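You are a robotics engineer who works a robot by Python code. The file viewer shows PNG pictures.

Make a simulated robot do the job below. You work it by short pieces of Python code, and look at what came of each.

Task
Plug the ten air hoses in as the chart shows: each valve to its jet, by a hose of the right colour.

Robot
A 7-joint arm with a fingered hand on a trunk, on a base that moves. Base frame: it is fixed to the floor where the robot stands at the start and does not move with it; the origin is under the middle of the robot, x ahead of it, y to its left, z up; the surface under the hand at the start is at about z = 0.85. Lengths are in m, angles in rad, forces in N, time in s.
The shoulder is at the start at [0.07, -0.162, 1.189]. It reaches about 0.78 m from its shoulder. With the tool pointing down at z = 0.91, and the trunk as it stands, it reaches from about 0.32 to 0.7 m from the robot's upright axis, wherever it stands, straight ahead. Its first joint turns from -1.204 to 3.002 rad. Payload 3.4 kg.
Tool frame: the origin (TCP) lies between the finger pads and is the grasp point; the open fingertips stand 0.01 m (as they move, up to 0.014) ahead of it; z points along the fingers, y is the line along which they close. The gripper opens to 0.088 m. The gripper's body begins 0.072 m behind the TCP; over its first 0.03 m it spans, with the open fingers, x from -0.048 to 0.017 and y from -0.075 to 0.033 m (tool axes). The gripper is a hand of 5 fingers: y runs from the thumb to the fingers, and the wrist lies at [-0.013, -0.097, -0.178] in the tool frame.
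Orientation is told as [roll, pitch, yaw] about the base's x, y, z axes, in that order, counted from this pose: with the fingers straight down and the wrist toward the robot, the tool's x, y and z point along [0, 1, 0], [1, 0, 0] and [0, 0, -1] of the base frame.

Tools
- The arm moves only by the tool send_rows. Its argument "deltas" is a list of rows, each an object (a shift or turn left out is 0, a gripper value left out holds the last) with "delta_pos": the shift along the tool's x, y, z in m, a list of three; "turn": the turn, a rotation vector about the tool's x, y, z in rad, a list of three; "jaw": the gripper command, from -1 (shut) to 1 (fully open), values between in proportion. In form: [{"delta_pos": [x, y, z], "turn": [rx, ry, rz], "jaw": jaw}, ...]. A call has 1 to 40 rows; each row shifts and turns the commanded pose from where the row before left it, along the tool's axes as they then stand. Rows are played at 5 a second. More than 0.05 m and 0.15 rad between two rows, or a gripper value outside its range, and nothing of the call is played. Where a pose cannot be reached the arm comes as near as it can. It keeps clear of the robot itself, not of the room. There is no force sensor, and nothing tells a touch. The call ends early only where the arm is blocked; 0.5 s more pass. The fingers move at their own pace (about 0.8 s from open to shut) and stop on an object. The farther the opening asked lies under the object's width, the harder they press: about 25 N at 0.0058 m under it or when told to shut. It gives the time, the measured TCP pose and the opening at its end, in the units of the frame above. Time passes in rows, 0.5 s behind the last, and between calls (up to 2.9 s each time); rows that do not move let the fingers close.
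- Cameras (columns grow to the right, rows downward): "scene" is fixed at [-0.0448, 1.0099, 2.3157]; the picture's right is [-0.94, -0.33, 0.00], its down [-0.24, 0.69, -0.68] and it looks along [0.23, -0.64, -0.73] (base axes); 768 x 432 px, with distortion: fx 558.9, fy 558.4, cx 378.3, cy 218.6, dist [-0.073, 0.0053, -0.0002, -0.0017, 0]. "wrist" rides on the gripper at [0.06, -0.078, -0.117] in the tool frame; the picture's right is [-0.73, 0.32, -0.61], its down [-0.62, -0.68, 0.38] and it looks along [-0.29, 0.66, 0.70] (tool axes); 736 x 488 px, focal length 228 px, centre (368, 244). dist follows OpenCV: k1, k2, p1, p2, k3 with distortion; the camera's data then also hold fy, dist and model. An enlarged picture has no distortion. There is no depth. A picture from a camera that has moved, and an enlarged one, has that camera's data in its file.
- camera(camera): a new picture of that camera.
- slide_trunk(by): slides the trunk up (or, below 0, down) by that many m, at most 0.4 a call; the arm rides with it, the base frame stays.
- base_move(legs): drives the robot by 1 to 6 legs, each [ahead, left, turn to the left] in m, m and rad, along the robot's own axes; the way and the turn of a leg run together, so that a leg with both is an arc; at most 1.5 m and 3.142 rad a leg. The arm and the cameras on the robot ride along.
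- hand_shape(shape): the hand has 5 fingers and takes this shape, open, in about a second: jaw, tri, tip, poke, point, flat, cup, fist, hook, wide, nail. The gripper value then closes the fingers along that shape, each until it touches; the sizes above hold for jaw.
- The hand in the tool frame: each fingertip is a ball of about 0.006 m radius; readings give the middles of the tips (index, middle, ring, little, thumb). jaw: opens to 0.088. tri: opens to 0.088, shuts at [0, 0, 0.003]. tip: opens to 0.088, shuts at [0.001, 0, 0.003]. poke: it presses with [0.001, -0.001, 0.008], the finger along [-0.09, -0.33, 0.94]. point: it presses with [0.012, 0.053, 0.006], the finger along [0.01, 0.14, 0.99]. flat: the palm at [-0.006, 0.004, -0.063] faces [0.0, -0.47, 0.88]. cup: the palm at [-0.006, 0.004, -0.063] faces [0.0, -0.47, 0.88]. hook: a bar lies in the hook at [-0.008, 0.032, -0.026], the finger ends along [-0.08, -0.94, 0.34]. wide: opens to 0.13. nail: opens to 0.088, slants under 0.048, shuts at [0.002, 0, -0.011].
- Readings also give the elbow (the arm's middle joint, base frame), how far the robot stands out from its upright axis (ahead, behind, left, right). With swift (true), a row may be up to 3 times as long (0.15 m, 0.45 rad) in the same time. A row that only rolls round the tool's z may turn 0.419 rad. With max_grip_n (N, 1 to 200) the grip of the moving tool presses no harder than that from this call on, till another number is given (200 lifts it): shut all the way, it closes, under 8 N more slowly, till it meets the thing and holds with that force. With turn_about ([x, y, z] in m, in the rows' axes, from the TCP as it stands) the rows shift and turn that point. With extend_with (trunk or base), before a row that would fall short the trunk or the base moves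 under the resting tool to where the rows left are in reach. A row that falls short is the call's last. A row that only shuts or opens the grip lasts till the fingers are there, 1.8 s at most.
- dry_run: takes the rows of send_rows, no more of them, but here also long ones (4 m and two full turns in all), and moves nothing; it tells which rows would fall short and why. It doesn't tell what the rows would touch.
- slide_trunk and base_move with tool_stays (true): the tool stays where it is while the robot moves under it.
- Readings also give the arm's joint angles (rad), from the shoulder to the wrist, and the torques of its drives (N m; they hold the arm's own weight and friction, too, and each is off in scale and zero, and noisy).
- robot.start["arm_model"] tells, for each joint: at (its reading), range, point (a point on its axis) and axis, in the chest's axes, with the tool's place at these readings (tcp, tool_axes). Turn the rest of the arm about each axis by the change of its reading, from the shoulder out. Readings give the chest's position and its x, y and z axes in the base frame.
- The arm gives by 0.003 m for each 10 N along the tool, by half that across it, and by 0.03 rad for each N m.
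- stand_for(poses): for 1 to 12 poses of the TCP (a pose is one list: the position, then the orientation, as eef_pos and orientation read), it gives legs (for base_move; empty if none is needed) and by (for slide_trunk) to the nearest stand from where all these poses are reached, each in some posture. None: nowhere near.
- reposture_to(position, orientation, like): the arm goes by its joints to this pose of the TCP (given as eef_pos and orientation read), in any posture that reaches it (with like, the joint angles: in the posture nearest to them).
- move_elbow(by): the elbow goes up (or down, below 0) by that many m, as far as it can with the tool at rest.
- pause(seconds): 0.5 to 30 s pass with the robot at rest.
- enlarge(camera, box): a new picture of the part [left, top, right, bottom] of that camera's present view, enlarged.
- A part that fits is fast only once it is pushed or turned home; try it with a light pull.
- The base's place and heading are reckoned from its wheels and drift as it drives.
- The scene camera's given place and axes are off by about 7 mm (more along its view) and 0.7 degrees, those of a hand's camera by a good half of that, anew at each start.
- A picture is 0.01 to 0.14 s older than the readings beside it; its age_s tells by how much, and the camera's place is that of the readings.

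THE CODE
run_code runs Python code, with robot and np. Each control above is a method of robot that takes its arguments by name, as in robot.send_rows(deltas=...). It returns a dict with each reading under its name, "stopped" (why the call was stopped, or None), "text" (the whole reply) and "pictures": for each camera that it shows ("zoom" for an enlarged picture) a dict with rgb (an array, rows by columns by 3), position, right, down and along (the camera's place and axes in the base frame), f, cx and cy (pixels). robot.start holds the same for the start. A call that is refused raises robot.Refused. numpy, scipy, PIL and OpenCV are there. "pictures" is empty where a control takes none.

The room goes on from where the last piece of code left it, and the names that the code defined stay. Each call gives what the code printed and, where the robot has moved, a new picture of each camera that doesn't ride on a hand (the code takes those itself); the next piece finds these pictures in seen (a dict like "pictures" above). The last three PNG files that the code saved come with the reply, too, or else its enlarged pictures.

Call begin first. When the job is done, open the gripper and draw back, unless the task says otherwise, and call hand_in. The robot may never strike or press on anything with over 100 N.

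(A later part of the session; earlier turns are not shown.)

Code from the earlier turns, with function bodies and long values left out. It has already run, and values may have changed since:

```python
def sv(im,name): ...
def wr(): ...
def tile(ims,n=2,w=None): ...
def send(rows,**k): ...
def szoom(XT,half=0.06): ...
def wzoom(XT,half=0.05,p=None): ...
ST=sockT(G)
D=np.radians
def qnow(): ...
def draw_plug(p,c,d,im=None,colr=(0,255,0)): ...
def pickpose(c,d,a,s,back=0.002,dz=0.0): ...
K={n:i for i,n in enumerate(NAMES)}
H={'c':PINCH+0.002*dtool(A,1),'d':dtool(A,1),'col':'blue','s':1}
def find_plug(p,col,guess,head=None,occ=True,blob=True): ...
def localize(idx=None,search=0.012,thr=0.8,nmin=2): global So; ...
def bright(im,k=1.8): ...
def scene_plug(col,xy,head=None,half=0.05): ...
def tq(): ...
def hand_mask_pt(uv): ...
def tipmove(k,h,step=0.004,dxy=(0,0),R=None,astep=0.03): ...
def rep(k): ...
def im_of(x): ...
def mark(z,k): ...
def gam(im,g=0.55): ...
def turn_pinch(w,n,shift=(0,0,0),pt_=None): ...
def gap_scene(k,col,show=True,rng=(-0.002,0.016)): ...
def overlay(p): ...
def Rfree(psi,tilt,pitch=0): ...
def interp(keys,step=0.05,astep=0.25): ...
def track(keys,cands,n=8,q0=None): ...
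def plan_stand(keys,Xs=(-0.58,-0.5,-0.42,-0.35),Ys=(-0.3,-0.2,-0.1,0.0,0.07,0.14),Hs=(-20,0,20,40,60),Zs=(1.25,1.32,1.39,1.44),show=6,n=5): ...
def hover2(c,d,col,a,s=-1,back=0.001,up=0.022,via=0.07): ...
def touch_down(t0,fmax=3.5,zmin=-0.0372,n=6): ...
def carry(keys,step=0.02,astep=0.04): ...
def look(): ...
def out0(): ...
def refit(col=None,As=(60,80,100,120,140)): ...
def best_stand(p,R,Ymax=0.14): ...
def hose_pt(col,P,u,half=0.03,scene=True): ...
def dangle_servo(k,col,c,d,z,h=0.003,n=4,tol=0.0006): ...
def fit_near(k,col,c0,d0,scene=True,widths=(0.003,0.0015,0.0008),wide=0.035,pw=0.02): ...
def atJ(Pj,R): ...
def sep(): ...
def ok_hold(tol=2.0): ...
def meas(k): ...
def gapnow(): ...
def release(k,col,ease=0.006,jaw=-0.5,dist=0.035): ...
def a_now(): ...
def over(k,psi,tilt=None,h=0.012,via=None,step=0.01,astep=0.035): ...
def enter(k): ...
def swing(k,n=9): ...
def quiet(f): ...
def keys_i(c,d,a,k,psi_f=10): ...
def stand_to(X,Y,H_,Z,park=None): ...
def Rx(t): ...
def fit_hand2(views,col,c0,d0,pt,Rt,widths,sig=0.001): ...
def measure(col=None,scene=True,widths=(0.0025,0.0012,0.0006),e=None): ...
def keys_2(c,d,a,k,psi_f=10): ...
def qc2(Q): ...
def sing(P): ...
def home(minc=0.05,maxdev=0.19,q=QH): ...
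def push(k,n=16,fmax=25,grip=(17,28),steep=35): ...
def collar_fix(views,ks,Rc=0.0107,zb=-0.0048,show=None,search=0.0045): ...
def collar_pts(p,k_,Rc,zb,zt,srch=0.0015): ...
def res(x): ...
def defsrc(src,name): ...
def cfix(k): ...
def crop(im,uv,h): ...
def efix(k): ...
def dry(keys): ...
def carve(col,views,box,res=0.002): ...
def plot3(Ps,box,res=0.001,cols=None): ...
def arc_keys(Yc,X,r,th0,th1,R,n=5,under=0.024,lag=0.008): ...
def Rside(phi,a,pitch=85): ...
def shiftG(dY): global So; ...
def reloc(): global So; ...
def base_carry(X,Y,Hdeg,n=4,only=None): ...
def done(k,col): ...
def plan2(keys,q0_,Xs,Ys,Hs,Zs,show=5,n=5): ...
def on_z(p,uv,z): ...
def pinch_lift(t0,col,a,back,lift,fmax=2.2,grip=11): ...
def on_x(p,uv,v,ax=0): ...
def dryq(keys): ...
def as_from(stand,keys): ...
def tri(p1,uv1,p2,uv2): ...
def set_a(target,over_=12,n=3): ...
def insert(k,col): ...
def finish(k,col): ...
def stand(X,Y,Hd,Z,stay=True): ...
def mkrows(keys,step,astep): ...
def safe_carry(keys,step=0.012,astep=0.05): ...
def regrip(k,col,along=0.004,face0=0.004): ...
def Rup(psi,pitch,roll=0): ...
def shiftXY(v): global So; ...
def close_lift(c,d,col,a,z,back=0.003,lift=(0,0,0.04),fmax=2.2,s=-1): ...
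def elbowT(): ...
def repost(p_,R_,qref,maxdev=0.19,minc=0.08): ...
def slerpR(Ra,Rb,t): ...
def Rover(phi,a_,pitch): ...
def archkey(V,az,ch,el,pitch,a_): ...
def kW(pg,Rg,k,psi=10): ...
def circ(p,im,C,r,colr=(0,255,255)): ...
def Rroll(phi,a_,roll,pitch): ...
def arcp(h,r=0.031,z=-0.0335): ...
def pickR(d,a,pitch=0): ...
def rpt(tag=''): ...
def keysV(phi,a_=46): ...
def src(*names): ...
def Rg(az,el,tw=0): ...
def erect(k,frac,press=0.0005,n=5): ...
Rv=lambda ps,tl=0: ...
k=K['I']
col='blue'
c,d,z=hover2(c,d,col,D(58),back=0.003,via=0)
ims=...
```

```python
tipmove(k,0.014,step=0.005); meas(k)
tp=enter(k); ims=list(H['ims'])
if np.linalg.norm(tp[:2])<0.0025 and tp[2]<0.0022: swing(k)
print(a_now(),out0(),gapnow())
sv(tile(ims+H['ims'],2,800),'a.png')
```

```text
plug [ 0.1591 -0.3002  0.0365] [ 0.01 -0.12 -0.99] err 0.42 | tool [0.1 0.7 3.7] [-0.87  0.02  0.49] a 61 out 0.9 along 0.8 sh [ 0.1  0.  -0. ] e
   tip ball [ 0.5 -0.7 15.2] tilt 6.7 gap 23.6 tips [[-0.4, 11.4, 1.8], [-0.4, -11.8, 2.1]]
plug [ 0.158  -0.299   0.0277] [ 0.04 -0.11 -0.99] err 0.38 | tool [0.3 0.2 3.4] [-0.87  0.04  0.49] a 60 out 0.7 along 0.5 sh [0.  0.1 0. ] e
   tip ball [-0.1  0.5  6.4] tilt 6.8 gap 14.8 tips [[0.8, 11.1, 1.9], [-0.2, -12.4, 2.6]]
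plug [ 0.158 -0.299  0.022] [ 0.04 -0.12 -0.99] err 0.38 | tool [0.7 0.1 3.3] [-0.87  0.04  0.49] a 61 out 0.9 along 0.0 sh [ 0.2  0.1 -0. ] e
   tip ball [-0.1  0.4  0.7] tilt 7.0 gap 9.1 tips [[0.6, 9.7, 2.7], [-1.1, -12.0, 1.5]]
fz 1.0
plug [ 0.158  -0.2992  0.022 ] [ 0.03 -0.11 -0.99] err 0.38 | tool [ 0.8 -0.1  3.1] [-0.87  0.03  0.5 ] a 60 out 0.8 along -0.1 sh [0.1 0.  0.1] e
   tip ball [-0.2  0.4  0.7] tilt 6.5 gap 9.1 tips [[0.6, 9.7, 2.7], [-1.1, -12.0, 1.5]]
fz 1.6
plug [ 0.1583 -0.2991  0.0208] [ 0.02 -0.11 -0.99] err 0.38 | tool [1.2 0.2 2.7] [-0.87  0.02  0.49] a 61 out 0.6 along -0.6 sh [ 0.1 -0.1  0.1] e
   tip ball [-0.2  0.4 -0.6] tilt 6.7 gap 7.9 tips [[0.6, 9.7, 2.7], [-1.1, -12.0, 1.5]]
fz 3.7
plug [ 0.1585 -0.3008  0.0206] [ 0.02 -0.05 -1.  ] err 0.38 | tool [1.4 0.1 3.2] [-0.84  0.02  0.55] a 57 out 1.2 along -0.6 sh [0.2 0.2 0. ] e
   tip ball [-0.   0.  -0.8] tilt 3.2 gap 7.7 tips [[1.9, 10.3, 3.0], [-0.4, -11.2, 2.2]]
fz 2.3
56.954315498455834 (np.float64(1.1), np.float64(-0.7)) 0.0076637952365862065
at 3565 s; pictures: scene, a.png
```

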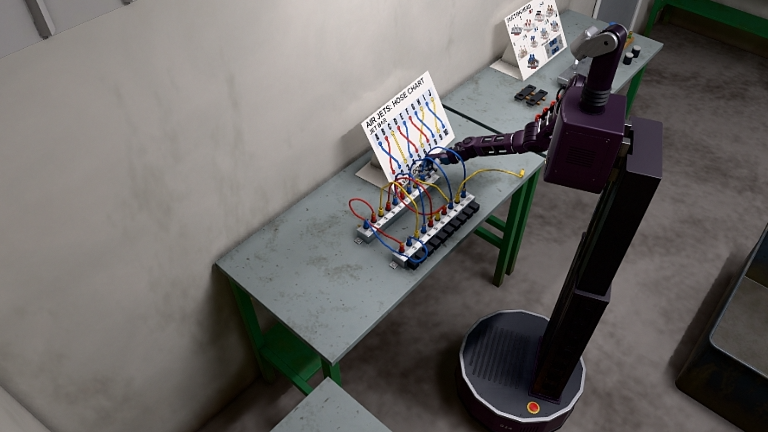

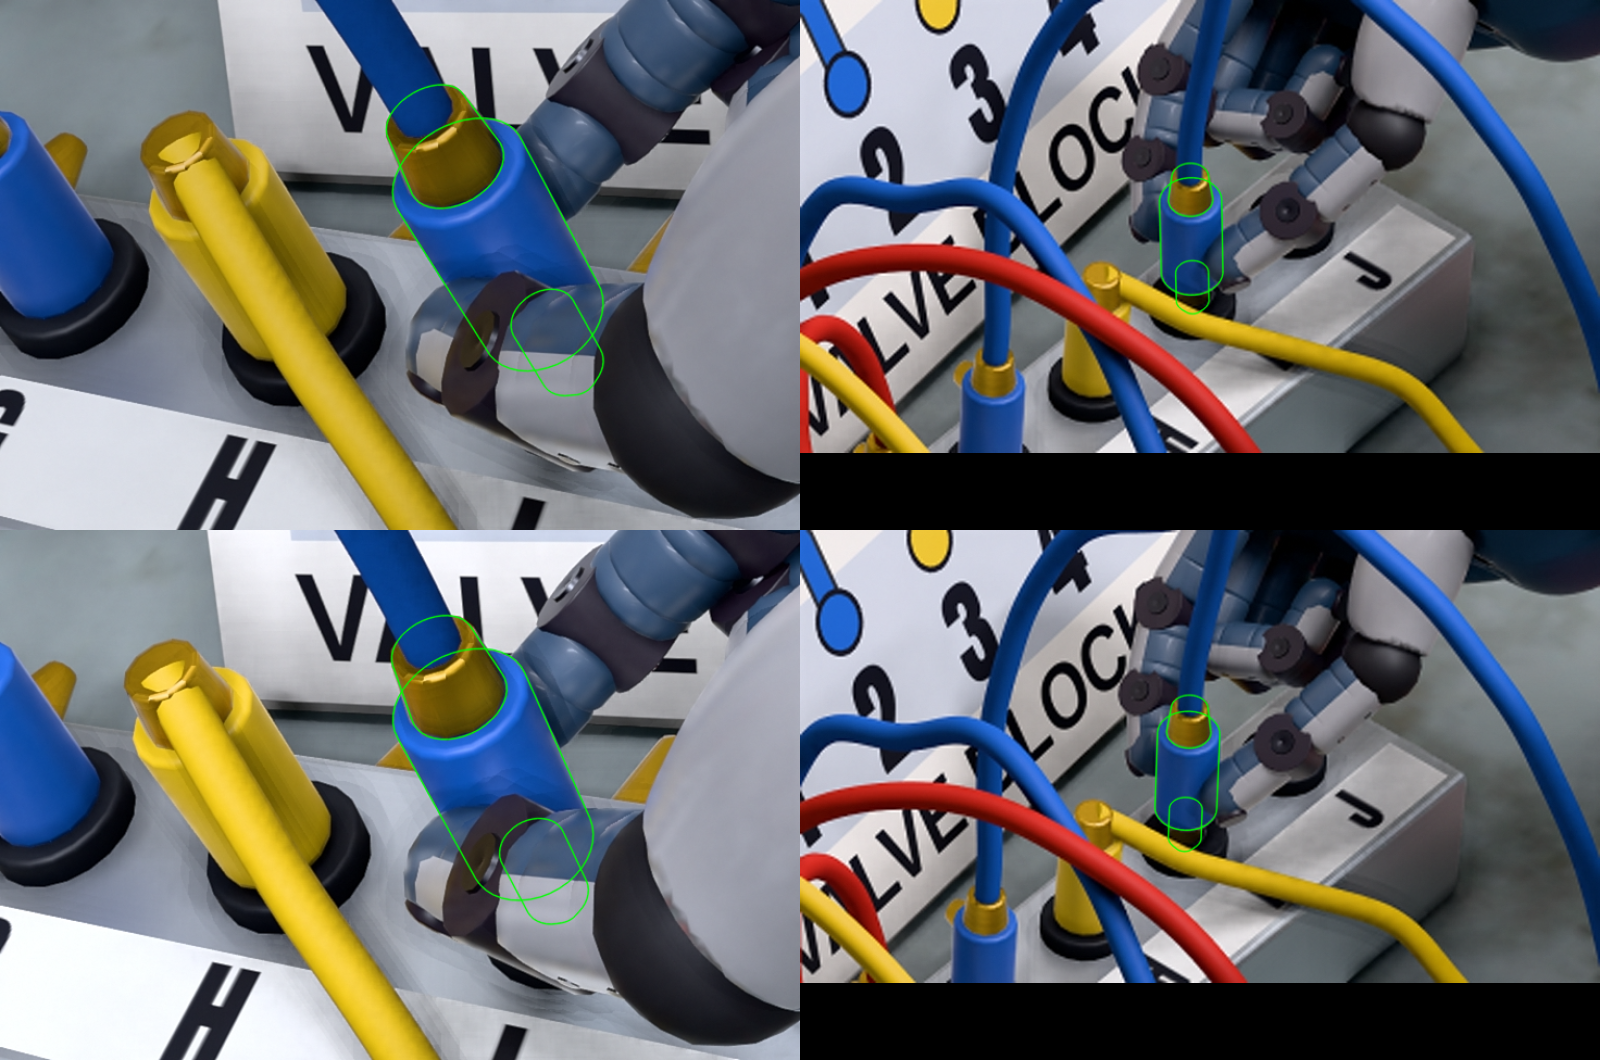

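```python
ok=push(k,grip=(17,26),steep=40); print(ok)
sv(tile(H['ims']+[szoom(np.array([0.1,-0.33,0.08]),0.14)['rgb']],2,800),'a.png')
```

```text
gap 7.5 top [-0.2  0.2] [ 0.006 -0.008] out 1.7 along -0.8 fz 2.5 tcp z 0.0206 hand 54 err 0.37
   gap 5.8 top [0.6 1.4] [-0.026 -0.064] out 1.7 along -1.4 fz 2.1 tcp z 0.0186 hand 48 err 0.36
   gap 5.3 top [ 0.9 -0.3] [-0.033  0.007] out 1.3 along -1.3 fz 4.6 tcp z 0.0190 hand 42 err 0.37
   gap 5.0 top [ 0.6 -0.5] [-0.019  0.015] out 1.2 along -1.8 fz 8.8 tcp z 0.0167 hand 40 err 0.36
   gap 4.8 top [ 0.  -0.2] [0.001 0.003] out 1.2 along -1.7 fz 10.1 tcp z 0.0165 hand 40 err 0.37
   gap 3.9 top [ 0.6 -0.9] [-0.014  0.033] out 1.3 along -2.1 fz 11.3 tcp z 0.0166 hand 40 err 0.36
   gap 3.3 top [0.2 0.3] [-0.    -0.014] out 1.3 along -2.2 fz 15.1 tcp z 0.0160 hand 40 err 0.36
   gap 3.0 top [-0.1  0.3] [ 0.01  -0.008] out 1.3 along -2.3 fz 17.3 tcp z 0.0156 hand 41 err 0.36
   gap -0.1 top [-0.4  0.1] [ 0.044 -0.013] out 0.9 along -1.9 fz 13.9 tcp z 0.0133 hand 41 err 0.38
True
at 3573 s; pictures: scene, a.png
```

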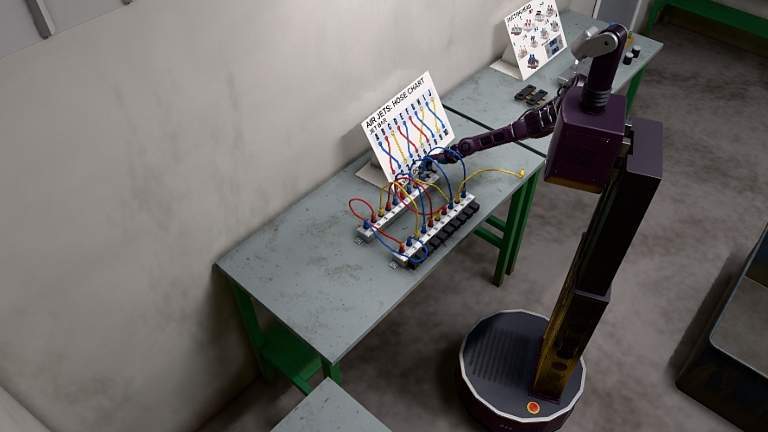

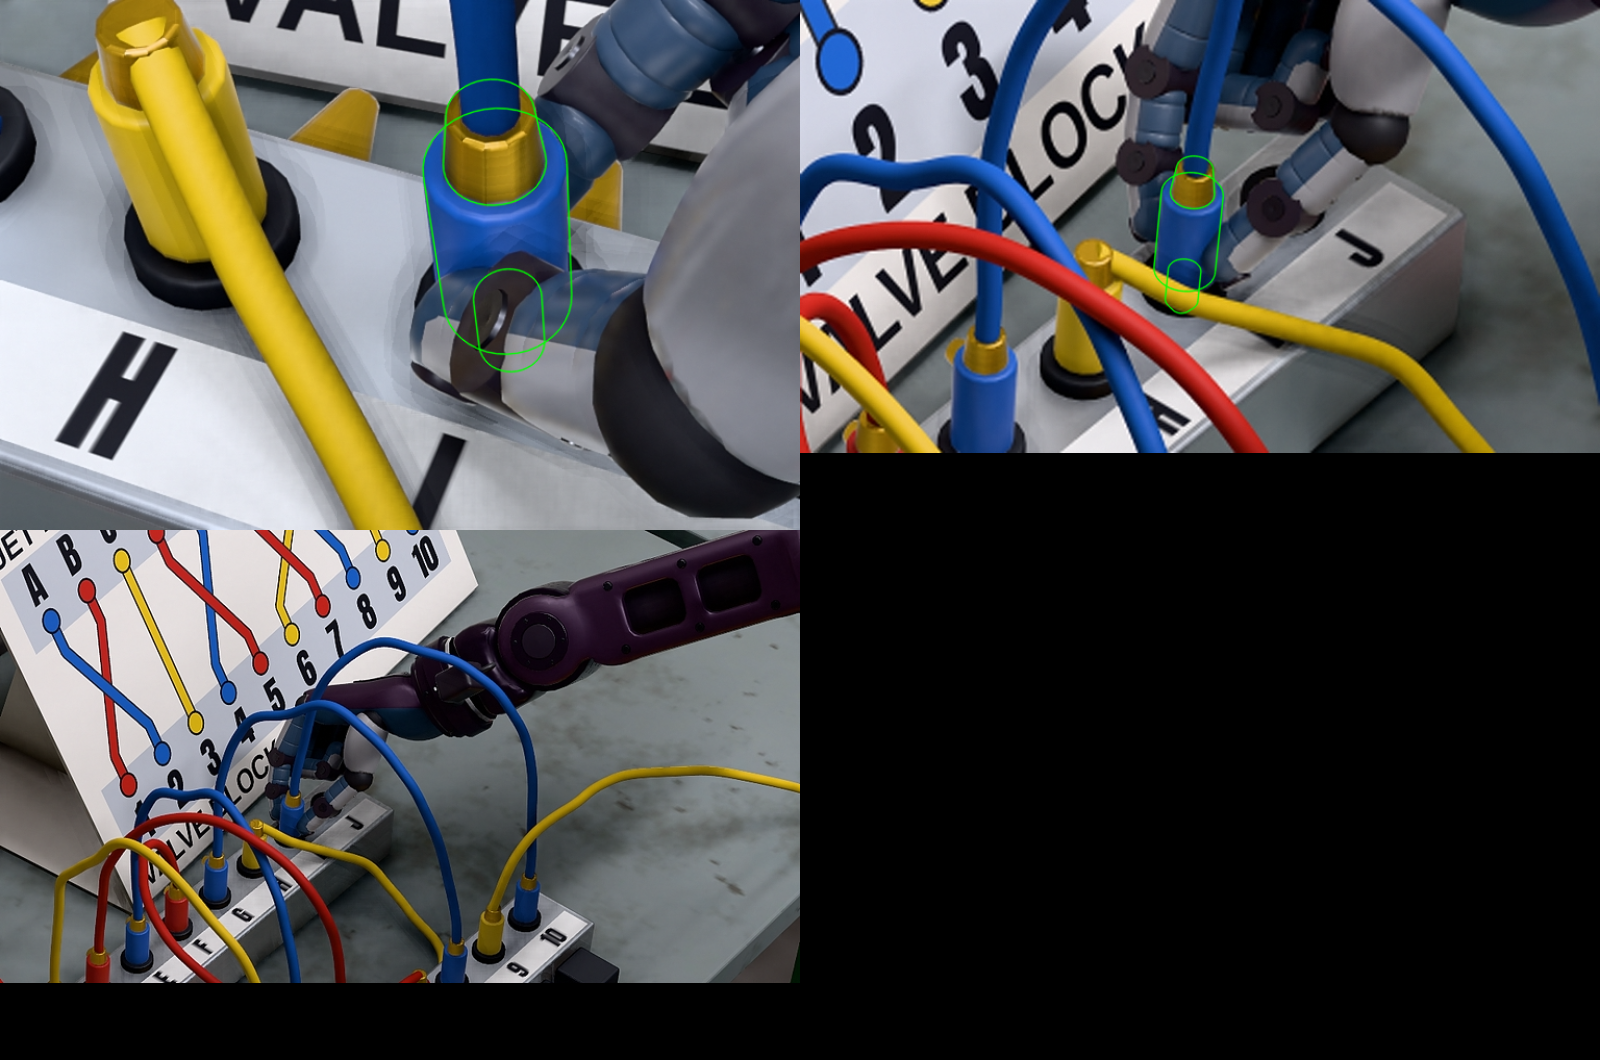

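```python
print(finish(k,col)); done(k,col); rpt()
```

```text
fz 3.6
I gap -0.7 mm tilt [ 2.6 -0.1] xy [-0.2  0. ] fit 0.39
I collar gap -1.7 score 0.66 dx 1
(np.float64(-0.0006652128760536615), np.float64(-0.0017000000000000001))
 22 [ 0.21  0.74 -0.56  1.26  1.2  -0.28  0.49] [-0.15  -0.574  0.297] [ 0.157 -0.34   0.047] 0.035
at 3577 s; pictures: scene, a.png
```

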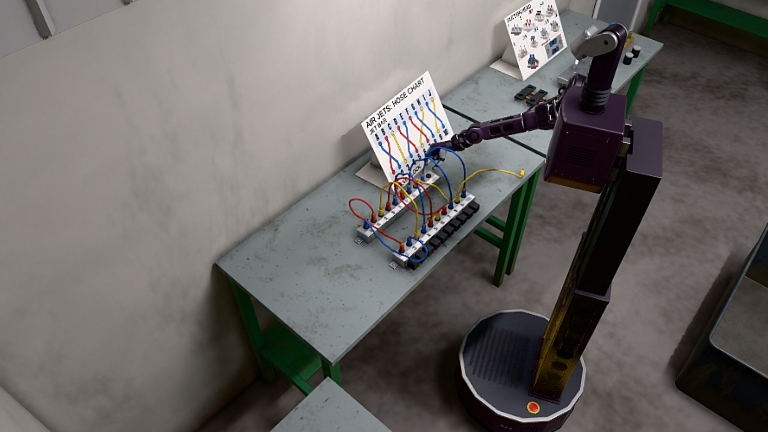

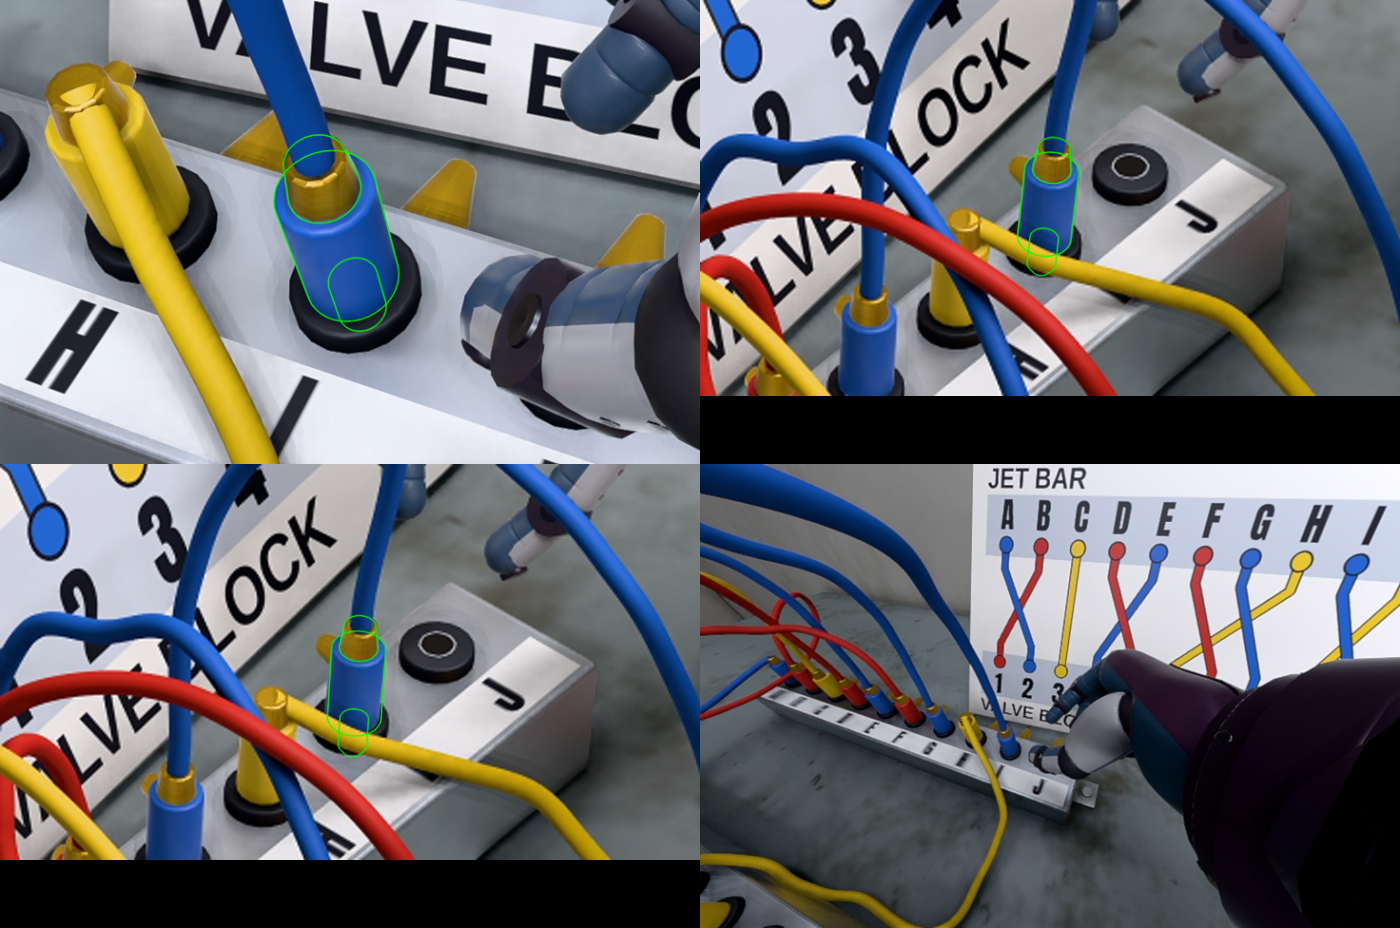

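```python
safe_carry([([0.155,-0.40,0.08],Rv(0,38)),([0.13,-0.5,0.14],Rv(0,20))],step=0.015,astep=0.08); rpt()
k=K['J']; col='yellow'; H['col']=col
c,d,hs=scene_plug('yellow',(-0.075,-0.62),D(-55))
for a_ in (65,):
    pg,Rg_=pickpose(c,d,D(a_),-1,0.002)
    keysJ=[(pg+[0,0,0.08],Rg_),(pg,Rg_),([-0.03,-0.62,0.02],Rv(0,-25)),([0.05,-0.56,0.14],Rv(0,-5)),([0.12,-0.45,0.22],Rv(0,20)),([0.16,-0.37,0.2],Rv(0,45)),(ST[k]+[0,0,0.03],Rv(0,54)),(ST[k]+[0,0,0.02],Rv(0,36))]
    b,Q=plan2(keysJ[:4],qnow(),(-0.62,-0.55,-0.5,-0.45),(-0.55,-0.48,-0.42,-0.36,-0.29),(-15,0,15,30),(1.33,1.38,1.43),show=4)
    b,Q=plan2(keysJ,qnow(),(-0.55,-0.5,-0.45,-0.4),(-0.55,-0.48,-0.42,-0.36,-0.29),(-15,0,15,30),(1.33,1.38,1.43),show=4)
sv(tile([draw_plug(hs,c,d),szoom(np.array([0.05,-0.45,0.06]),0.2)['rgb']],2,900),'a.png')
```

```text
22 [-0.22  1.24 -0.24  1.72  0.87 -0.5   0.94] [-0.179 -0.686  0.415] [ 0.13  -0.499  0.143] 0.035
scene plug [-0.0785 -0.6179 -0.0381] [ 0.376 -0.927  0.   ] 0.19
[-0.55 -0.29] 0 1.43 score 0.44 worst 0.24 [ 0.19  0.85 -0.7   1.51  0.17 -0.62  0.32] [ 0.94  0.77 -1.27  1.25  0.71 -0.79  0.69]
[-0.5  -0.29] -15 1.43 score 0.51 worst 0.29 [ 0.32  0.71 -0.87  1.55  0.17 -0.67  0.18] [ 0.99  0.54 -1.35  1.31  0.64 -0.85  0.69]
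[-0.62 -0.36] 15 1.43 score 0.54 worst 0.29 [ 0.14  0.86 -0.59  1.46  0.11 -0.69  0.51] [ 0.87  0.82 -1.1   1.1   0.7  -0.81  0.71]
[-0.55 -0.29] -15 1.43 score 0.55 worst 0.31 [ 0.48  0.61 -0.94  1.35  0.25 -0.63  0.11] [ 1.14  0.38 -1.54  0.96  0.86 -0.69  0.6 ]
[-0.4  -0.29] 0 1.43 score 2.64 worst 2.01 [-0.46  0.93 -0.35  1.9  -0.19 -0.62  0.57] [ 0.63  0.35 -1.08  0.83  1.52 -0.26  0.07]
[-0.4  -0.29] -15 1.38 score 2.91 worst 2.01 [-0.02  0.95 -0.68  2.02  0.07 -0.79  0.3 ] [ 0.87  0.15 -1.47  0.82  1.52 -0.27  0.3 ]
[-0.4  -0.29] 0 1.38 score 3.28 worst 2.30 [-0.53  1.08 -0.3   2.09 -0.13 -0.73  0.64] [ 0.67  0.49 -1.14  1.14  1.01 -0.33  0.72]
[-0.45 -0.29] 0 1.33 score 3.34 worst 2.28 [-0.29  1.21 -0.39  2.14  0.1  -0.84  0.6 ] [ 0.83  0.45 -1.17  1.05  1.2  -0.42  0.6 ]
at 3581 s; pictures: scene, a.png
```

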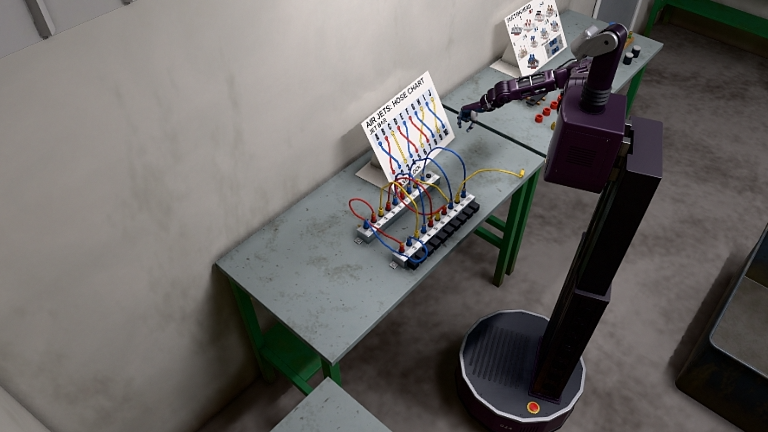

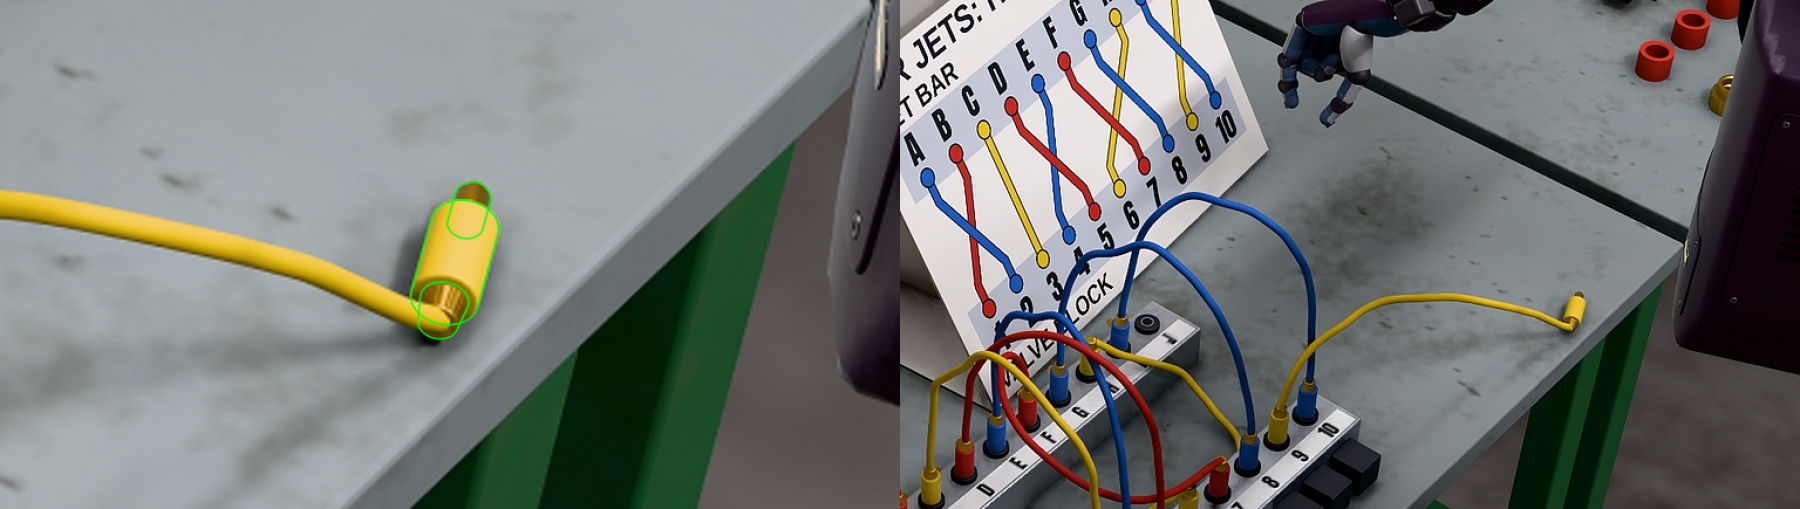

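```python
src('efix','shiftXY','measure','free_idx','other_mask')
safe_carry([([0.05,-0.56,0.15],Rv(0,10))],step=0.025,astep=0.1)
stand(-0.56,-0.31,5,1.42); rpt()
pg,Rg_=pickpose(c,d,D(62),-1,0.002)
safe_carry([([-0.04,-0.61,0.14],Rv(10,-10)),(pg+[0,0,0.09],Rg_)],step=0.025,astep=0.1); rpt()
z=wzoom(c,0.04); c2,d2,e=find_plug(z,col,c,np.arctan2(d[1],d[0]),blob=False); print(c2,d2,e)
sv(tile([draw_plug(z,c2,d2),wr()['rgb']],2,900),'a.png')
```

```text
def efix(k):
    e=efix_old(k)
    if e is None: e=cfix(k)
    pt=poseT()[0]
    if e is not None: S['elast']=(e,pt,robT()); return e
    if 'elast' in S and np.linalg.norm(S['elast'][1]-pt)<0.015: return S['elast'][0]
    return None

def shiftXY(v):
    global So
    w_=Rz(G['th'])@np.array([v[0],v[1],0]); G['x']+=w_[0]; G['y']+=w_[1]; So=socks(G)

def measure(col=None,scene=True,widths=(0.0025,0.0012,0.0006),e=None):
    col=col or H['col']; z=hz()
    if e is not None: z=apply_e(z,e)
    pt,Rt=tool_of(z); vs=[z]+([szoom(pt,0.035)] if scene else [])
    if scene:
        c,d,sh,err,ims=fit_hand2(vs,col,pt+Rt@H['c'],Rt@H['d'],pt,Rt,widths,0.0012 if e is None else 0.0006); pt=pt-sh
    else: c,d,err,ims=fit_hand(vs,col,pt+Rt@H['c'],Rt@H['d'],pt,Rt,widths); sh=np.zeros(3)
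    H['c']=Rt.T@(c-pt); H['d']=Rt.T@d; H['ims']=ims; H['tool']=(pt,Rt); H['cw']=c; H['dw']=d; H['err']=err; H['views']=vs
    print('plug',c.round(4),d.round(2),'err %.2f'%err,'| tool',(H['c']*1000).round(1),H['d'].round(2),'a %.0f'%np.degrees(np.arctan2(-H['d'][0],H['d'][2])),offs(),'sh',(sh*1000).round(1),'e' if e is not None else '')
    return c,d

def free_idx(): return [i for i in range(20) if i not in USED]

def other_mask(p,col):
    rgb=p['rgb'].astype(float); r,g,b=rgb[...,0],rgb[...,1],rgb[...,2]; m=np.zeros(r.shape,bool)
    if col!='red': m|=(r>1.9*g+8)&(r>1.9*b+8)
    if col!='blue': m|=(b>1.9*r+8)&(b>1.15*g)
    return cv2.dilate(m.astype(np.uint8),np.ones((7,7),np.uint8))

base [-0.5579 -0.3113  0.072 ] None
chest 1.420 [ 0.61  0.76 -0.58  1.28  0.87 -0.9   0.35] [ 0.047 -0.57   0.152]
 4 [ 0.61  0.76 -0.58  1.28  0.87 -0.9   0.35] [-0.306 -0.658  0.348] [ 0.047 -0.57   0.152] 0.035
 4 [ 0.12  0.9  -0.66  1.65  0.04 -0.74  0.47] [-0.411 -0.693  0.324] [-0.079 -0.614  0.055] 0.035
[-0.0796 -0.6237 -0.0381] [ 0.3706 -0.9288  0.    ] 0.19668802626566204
at 3592 s; pictures: scene, a.png
```

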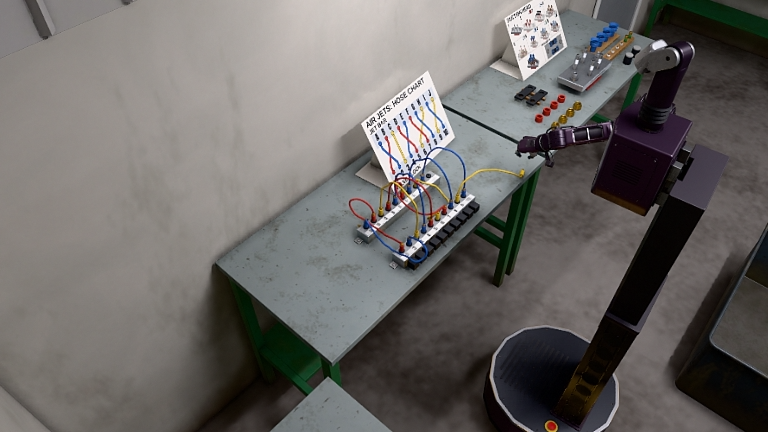

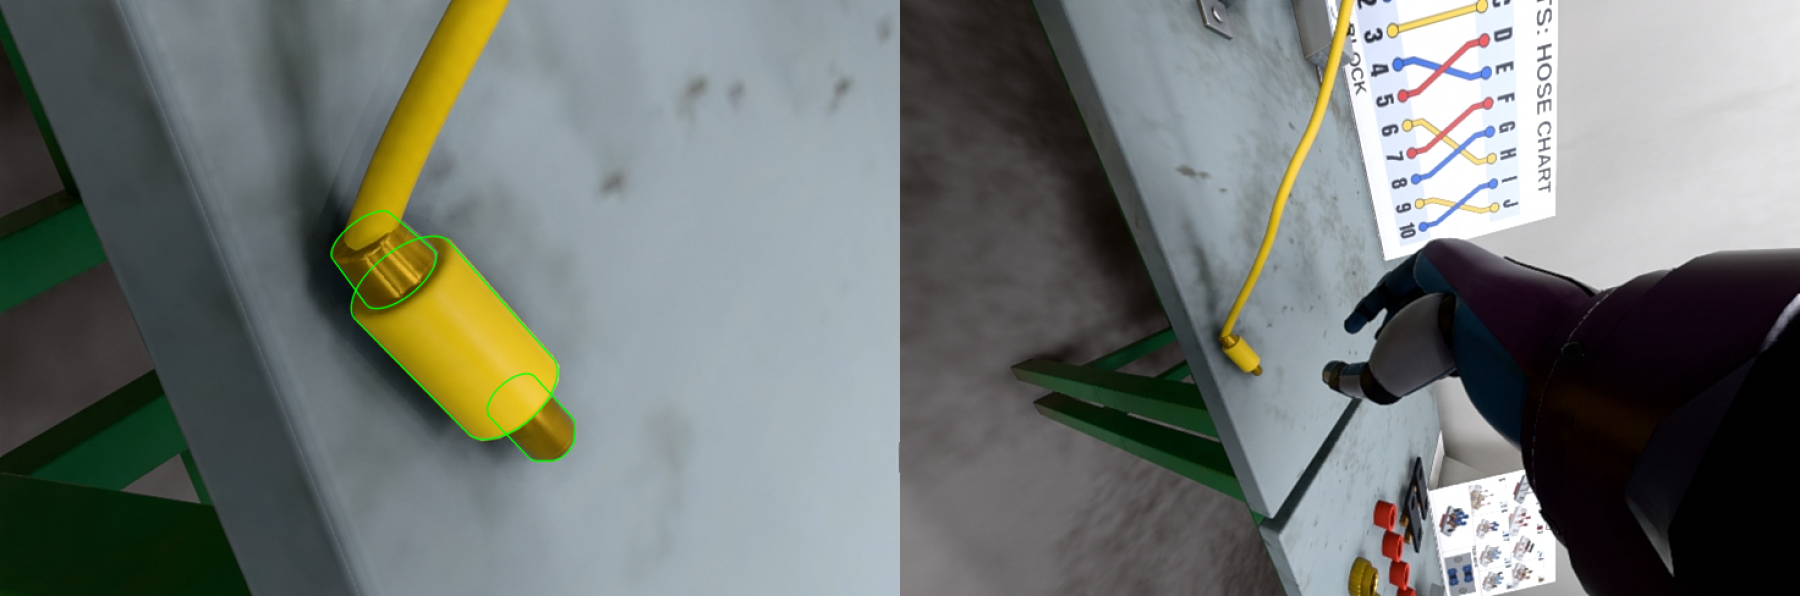

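```python
c,d,z=hover2(c2,d2,col,D(60),back=0.003,via=0); im0=draw_plug(z,c,d)
close_lift(c,d,col,D(60),z,back=0.003,lift=(0.012,0.0,0.035)); rpt()
sv(tile([im0]+H['ims']+[szoom(np.array([-0.03,-0.53,0.02]),0.14)['rgb'],wr()['rgb']],2,800),'a.png')
```

```text
plug [-0.0825 -0.6237 -0.0381] [ 0.369 -0.929  0.   ] 0.07 q [ 0.12  0.71 -0.66  1.35 -0.16 -0.59  0.49]
 z -0.0320 fz 1.0
 z -0.0331 fz -0.4
 z -0.0333 fz 0.6
 z -0.0361 fz 3.6
[[-0.2, 12.1, 4.7], [-6.7, -2.8, -40.0], [0.1, -16.8, 2.7]]
again [[1.1, 10.2, 2.7], [-7.5, -2.6, -43.2], [-0.1, -11.2, 2.3]]
plug [-0.0729 -0.6249 -0.0018] [ 0.36 -0.93  0.  ] err 0.13 | tool [-1.6 -0.8  3.5] [-0.87 -0.01  0.49] a 60 out -0.1 along 2.2 sh [0. 0. 0.] 
(np.float64(0.7), np.float64(3.3))
 4 [ 0.15  0.77 -0.69  1.4  -0.1  -0.61  0.5 ] [-0.402 -0.663  0.292] [-0.072 -0.622  0.002] 0.0243
at 3604 s; pictures: scene, a.png
```

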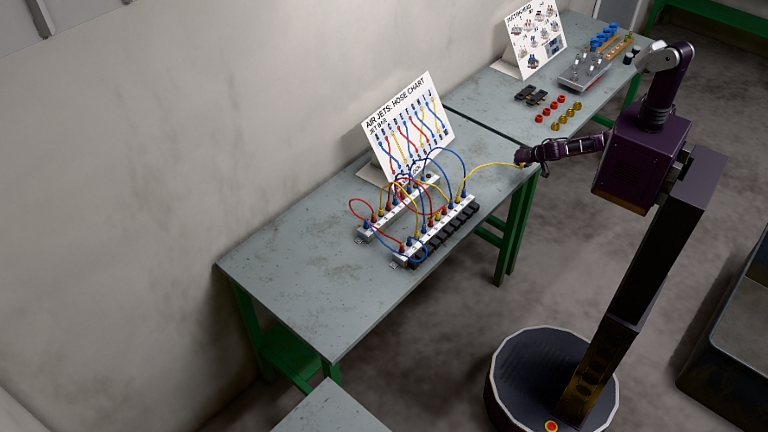

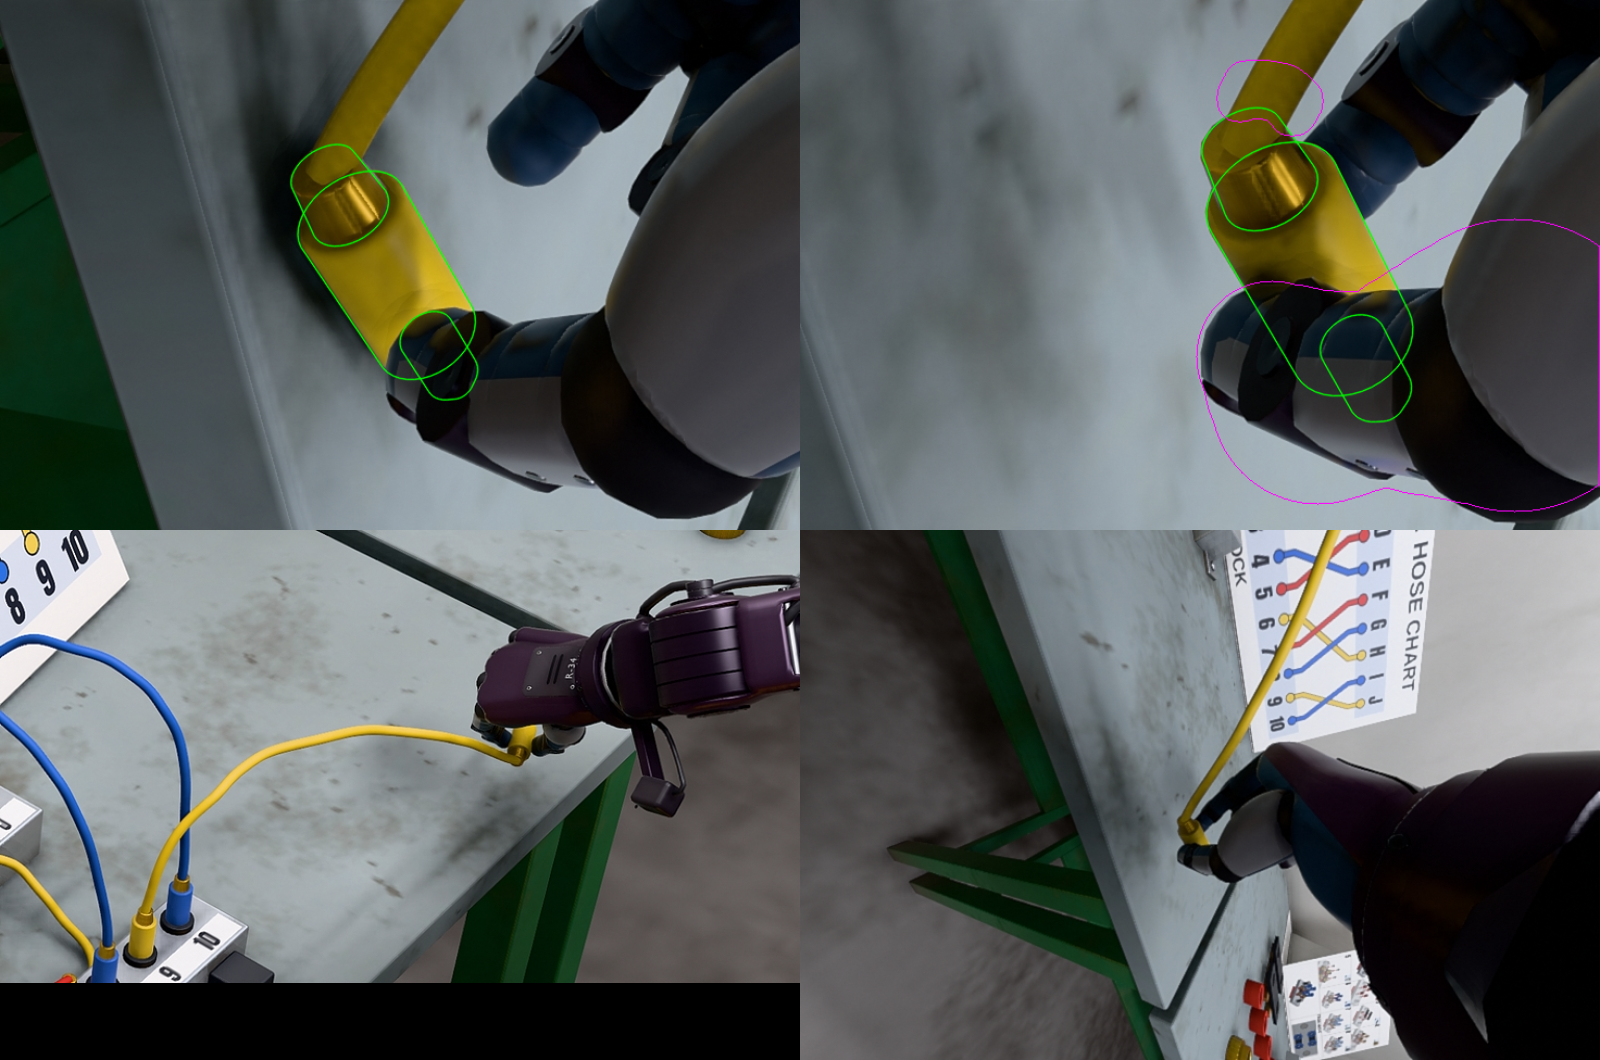

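```python
send([{'jaw':-1}],max_grip_n=16)
safe_carry([([-0.04,-0.61,0.04],Rv(0,-12)),([-0.02,-0.57,0.14],Rv(-5,0)),([0.0,-0.51,0.22],Rv(-3,8))],step=0.012,astep=0.05); quiet(lambda: refit(As=(45,60,75))); print(a_now(),out0(),sep()); rpt()
keysJ=[([0.0,-0.51,0.22],Rv(-3,8)),([0.08,-0.45,0.25],Rv(0,22)),([0.15,-0.39,0.22],Rv(-3,42)),([0.165,-0.35,0.14],Rv(-5,52)),(ST[k]+[0,0,0.03],Rv(-5,54)),(ST[k]+[0,0,0.015],Rv(-5,38))]
b,Q=plan2(keysJ,qnow(),(-0.5,-0.46,-0.42,-0.39),(-0.42,-0.36,-0.29,-0.22),(-15,0,10,20,30),(1.33,1.38,1.43),show=6)
sv(tile([szoom(np.array([0.03,-0.42,0.12]),0.19)['rgb'],wr()['rgb']]+H['ims'],2,800),'a.png')
```

```text
61.03959791000715 (np.float64(0.5), np.float64(1.7)) 0.022282055560472868
 4 [ 0.53  0.78 -0.5   1.78  0.64 -1.25  0.7 ] [-0.323 -0.662  0.339] [-0.    -0.509  0.219] 0.0223
[-0.46 -0.22] 0 1.33 score 3.94 worst 3.04 [ 0.34  1.17 -0.23  2.1   1.01 -1.27  0.7 ] [ 0.75  0.5  -0.96  0.96  1.41 -0.45  0.3 ]
[-0.42 -0.22] 0 1.38 score 4.04 worst 3.16 [-0.03  1.3  -0.14  2.2   0.9  -1.02  0.83] [ 0.58  0.49 -0.85  0.98  1.39 -0.4   0.19]
[-0.39 -0.22] -15 1.38 score 4.14 worst 3.23 [ 0.42  0.93 -0.47  2.18  0.84 -1.31  0.63] [ 0.75  0.29 -1.22  0.9   1.52 -0.33  0.16]
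[-0.39 -0.22] 0 1.43 score 4.18 worst 3.25 [-0.3   1.33 -0.11  2.21  0.71 -0.85  0.95] [ 0.47  0.4  -0.72  0.86  1.56 -0.37 -0.16]
[-0.5  -0.22] 10 1.33 score 4.21 worst 3.17 [-0.18  1.39  0.17  2.01  1.1  -1.05  0.75] [ 0.71  0.59 -0.79  0.82  1.57 -0.48  0.09]
[-0.46 -0.22] 10 1.38 score 4.62 worst 3.57 [-0.57  1.28  0.42  2.12  0.95 -0.98  0.78] [ 0.54  0.55 -0.64  0.86  1.54 -0.44 -0.02]
at 3610 s; pictures: scene, a.png
```

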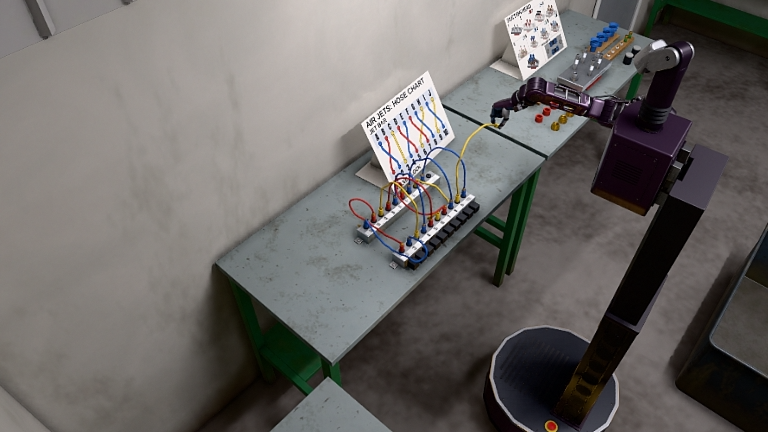

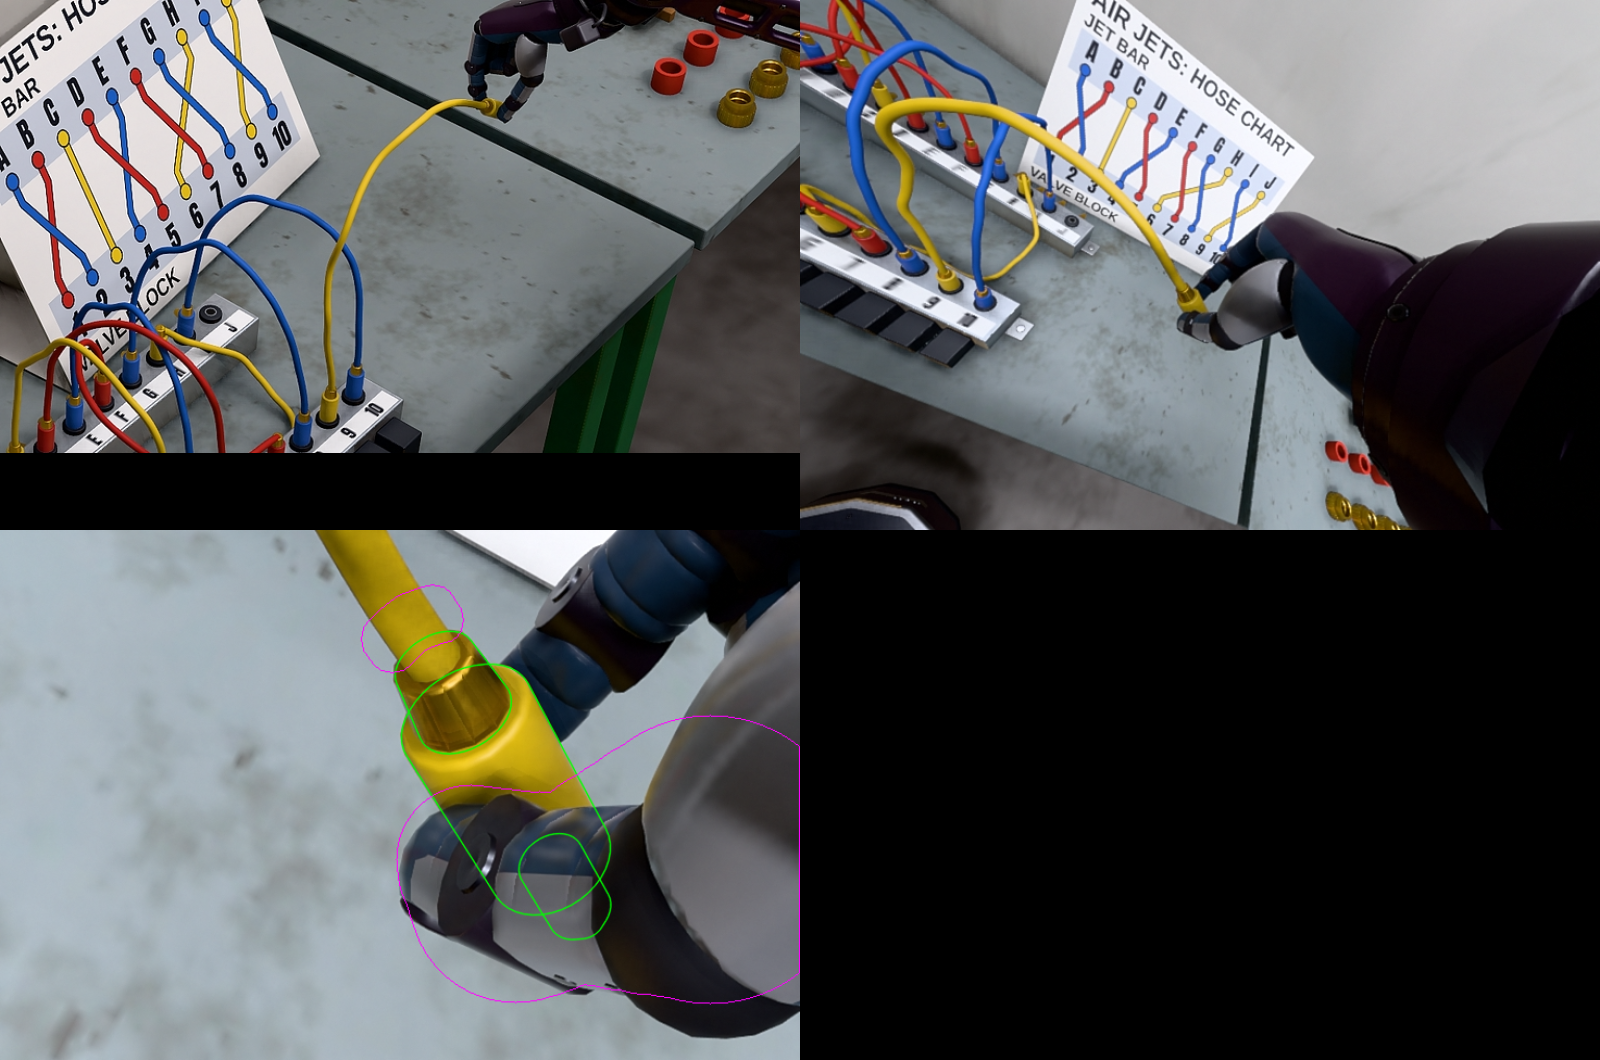

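```python
safe_carry([([0.06,-0.47,0.235],Rv(0,18)),([0.12,-0.44,0.215],Rv(0,28))],step=0.012,astep=0.05); quiet(lambda: refit(As=(45,60,75))); print(a_now(),out0(),sep()); rpt()
keysJ=[([0.12,-0.44,0.215],Rv(0,28)),([0.155,-0.385,0.18],Rv(-3,44)),([0.165,-0.35,0.12],Rv(-5,52)),(ST[k]+[0,0,0.03],Rv(-5,54)),(ST[k]+[0,0,0.015],Rv(-5,38))]
b,Q=plan2(keysJ,qnow(),(-0.5,-0.46,-0.42,-0.39),(-0.42,-0.36,-0.32,-0.27),(0,10,20,30),(1.33,1.38,1.42),show=6)
sv(tile([szoom(np.array([0.07,-0.38,0.12]),0.19)['rgb'],wr()['rgb']]+H['ims'],2,800),'a.png')
```

```text
65.65196978082693 (np.float64(0.5), np.float64(1.6)) 0.022282055560472868
 4 [ 0.86  0.44 -0.48  0.99  0.96 -0.98  0.28] [-0.236 -0.566  0.359] [ 0.123 -0.44   0.216] 0.0223
[-0.42 -0.27] 10 1.42 score 1.11 worst 0.75 [ 0.2   0.9  -0.21  1.8   0.99 -0.96  0.65] [ 0.43  0.49 -0.7   0.95  1.33 -0.3   0.2 ]
[-0.46 -0.36] 20 1.42 score 1.11 worst 0.76 [ 0.22  0.87 -0.22  1.81  0.81 -0.98  0.87] [ 0.63  0.53 -1.14  0.82  0.72 -0.08  1.24]
[-0.42 -0.32] 10 1.42 score 1.13 worst 0.83 [ 0.27  0.8  -0.3   1.86  0.83 -1.03  0.78] [ 0.6   0.5  -1.15  0.96  0.72 -0.13  1.14]
[-0.39 -0.27] 0 1.42 score 1.18 worst 0.83 [ 0.35  0.74 -0.36  1.84  0.91 -1.06  0.62] [ 0.52  0.41 -0.94  0.98  1.2  -0.26  0.37]
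[-0.46 -0.27] 10 1.38 score 1.26 worst 0.87 [ 0.41  0.86 -0.25  1.69  1.04 -1.08  0.6 ] [ 0.57  0.51 -0.78  0.92  1.32 -0.36  0.29]
[-0.46 -0.42] 20 1.42 score 1.26 worst 0.86 [ 0.34  0.74 -0.34  1.82  0.65 -1.08  0.97] [ 0.65  0.38 -1.06  0.74  0.51 -0.15  1.36]
at 3614 s; pictures: scene, a.png
```

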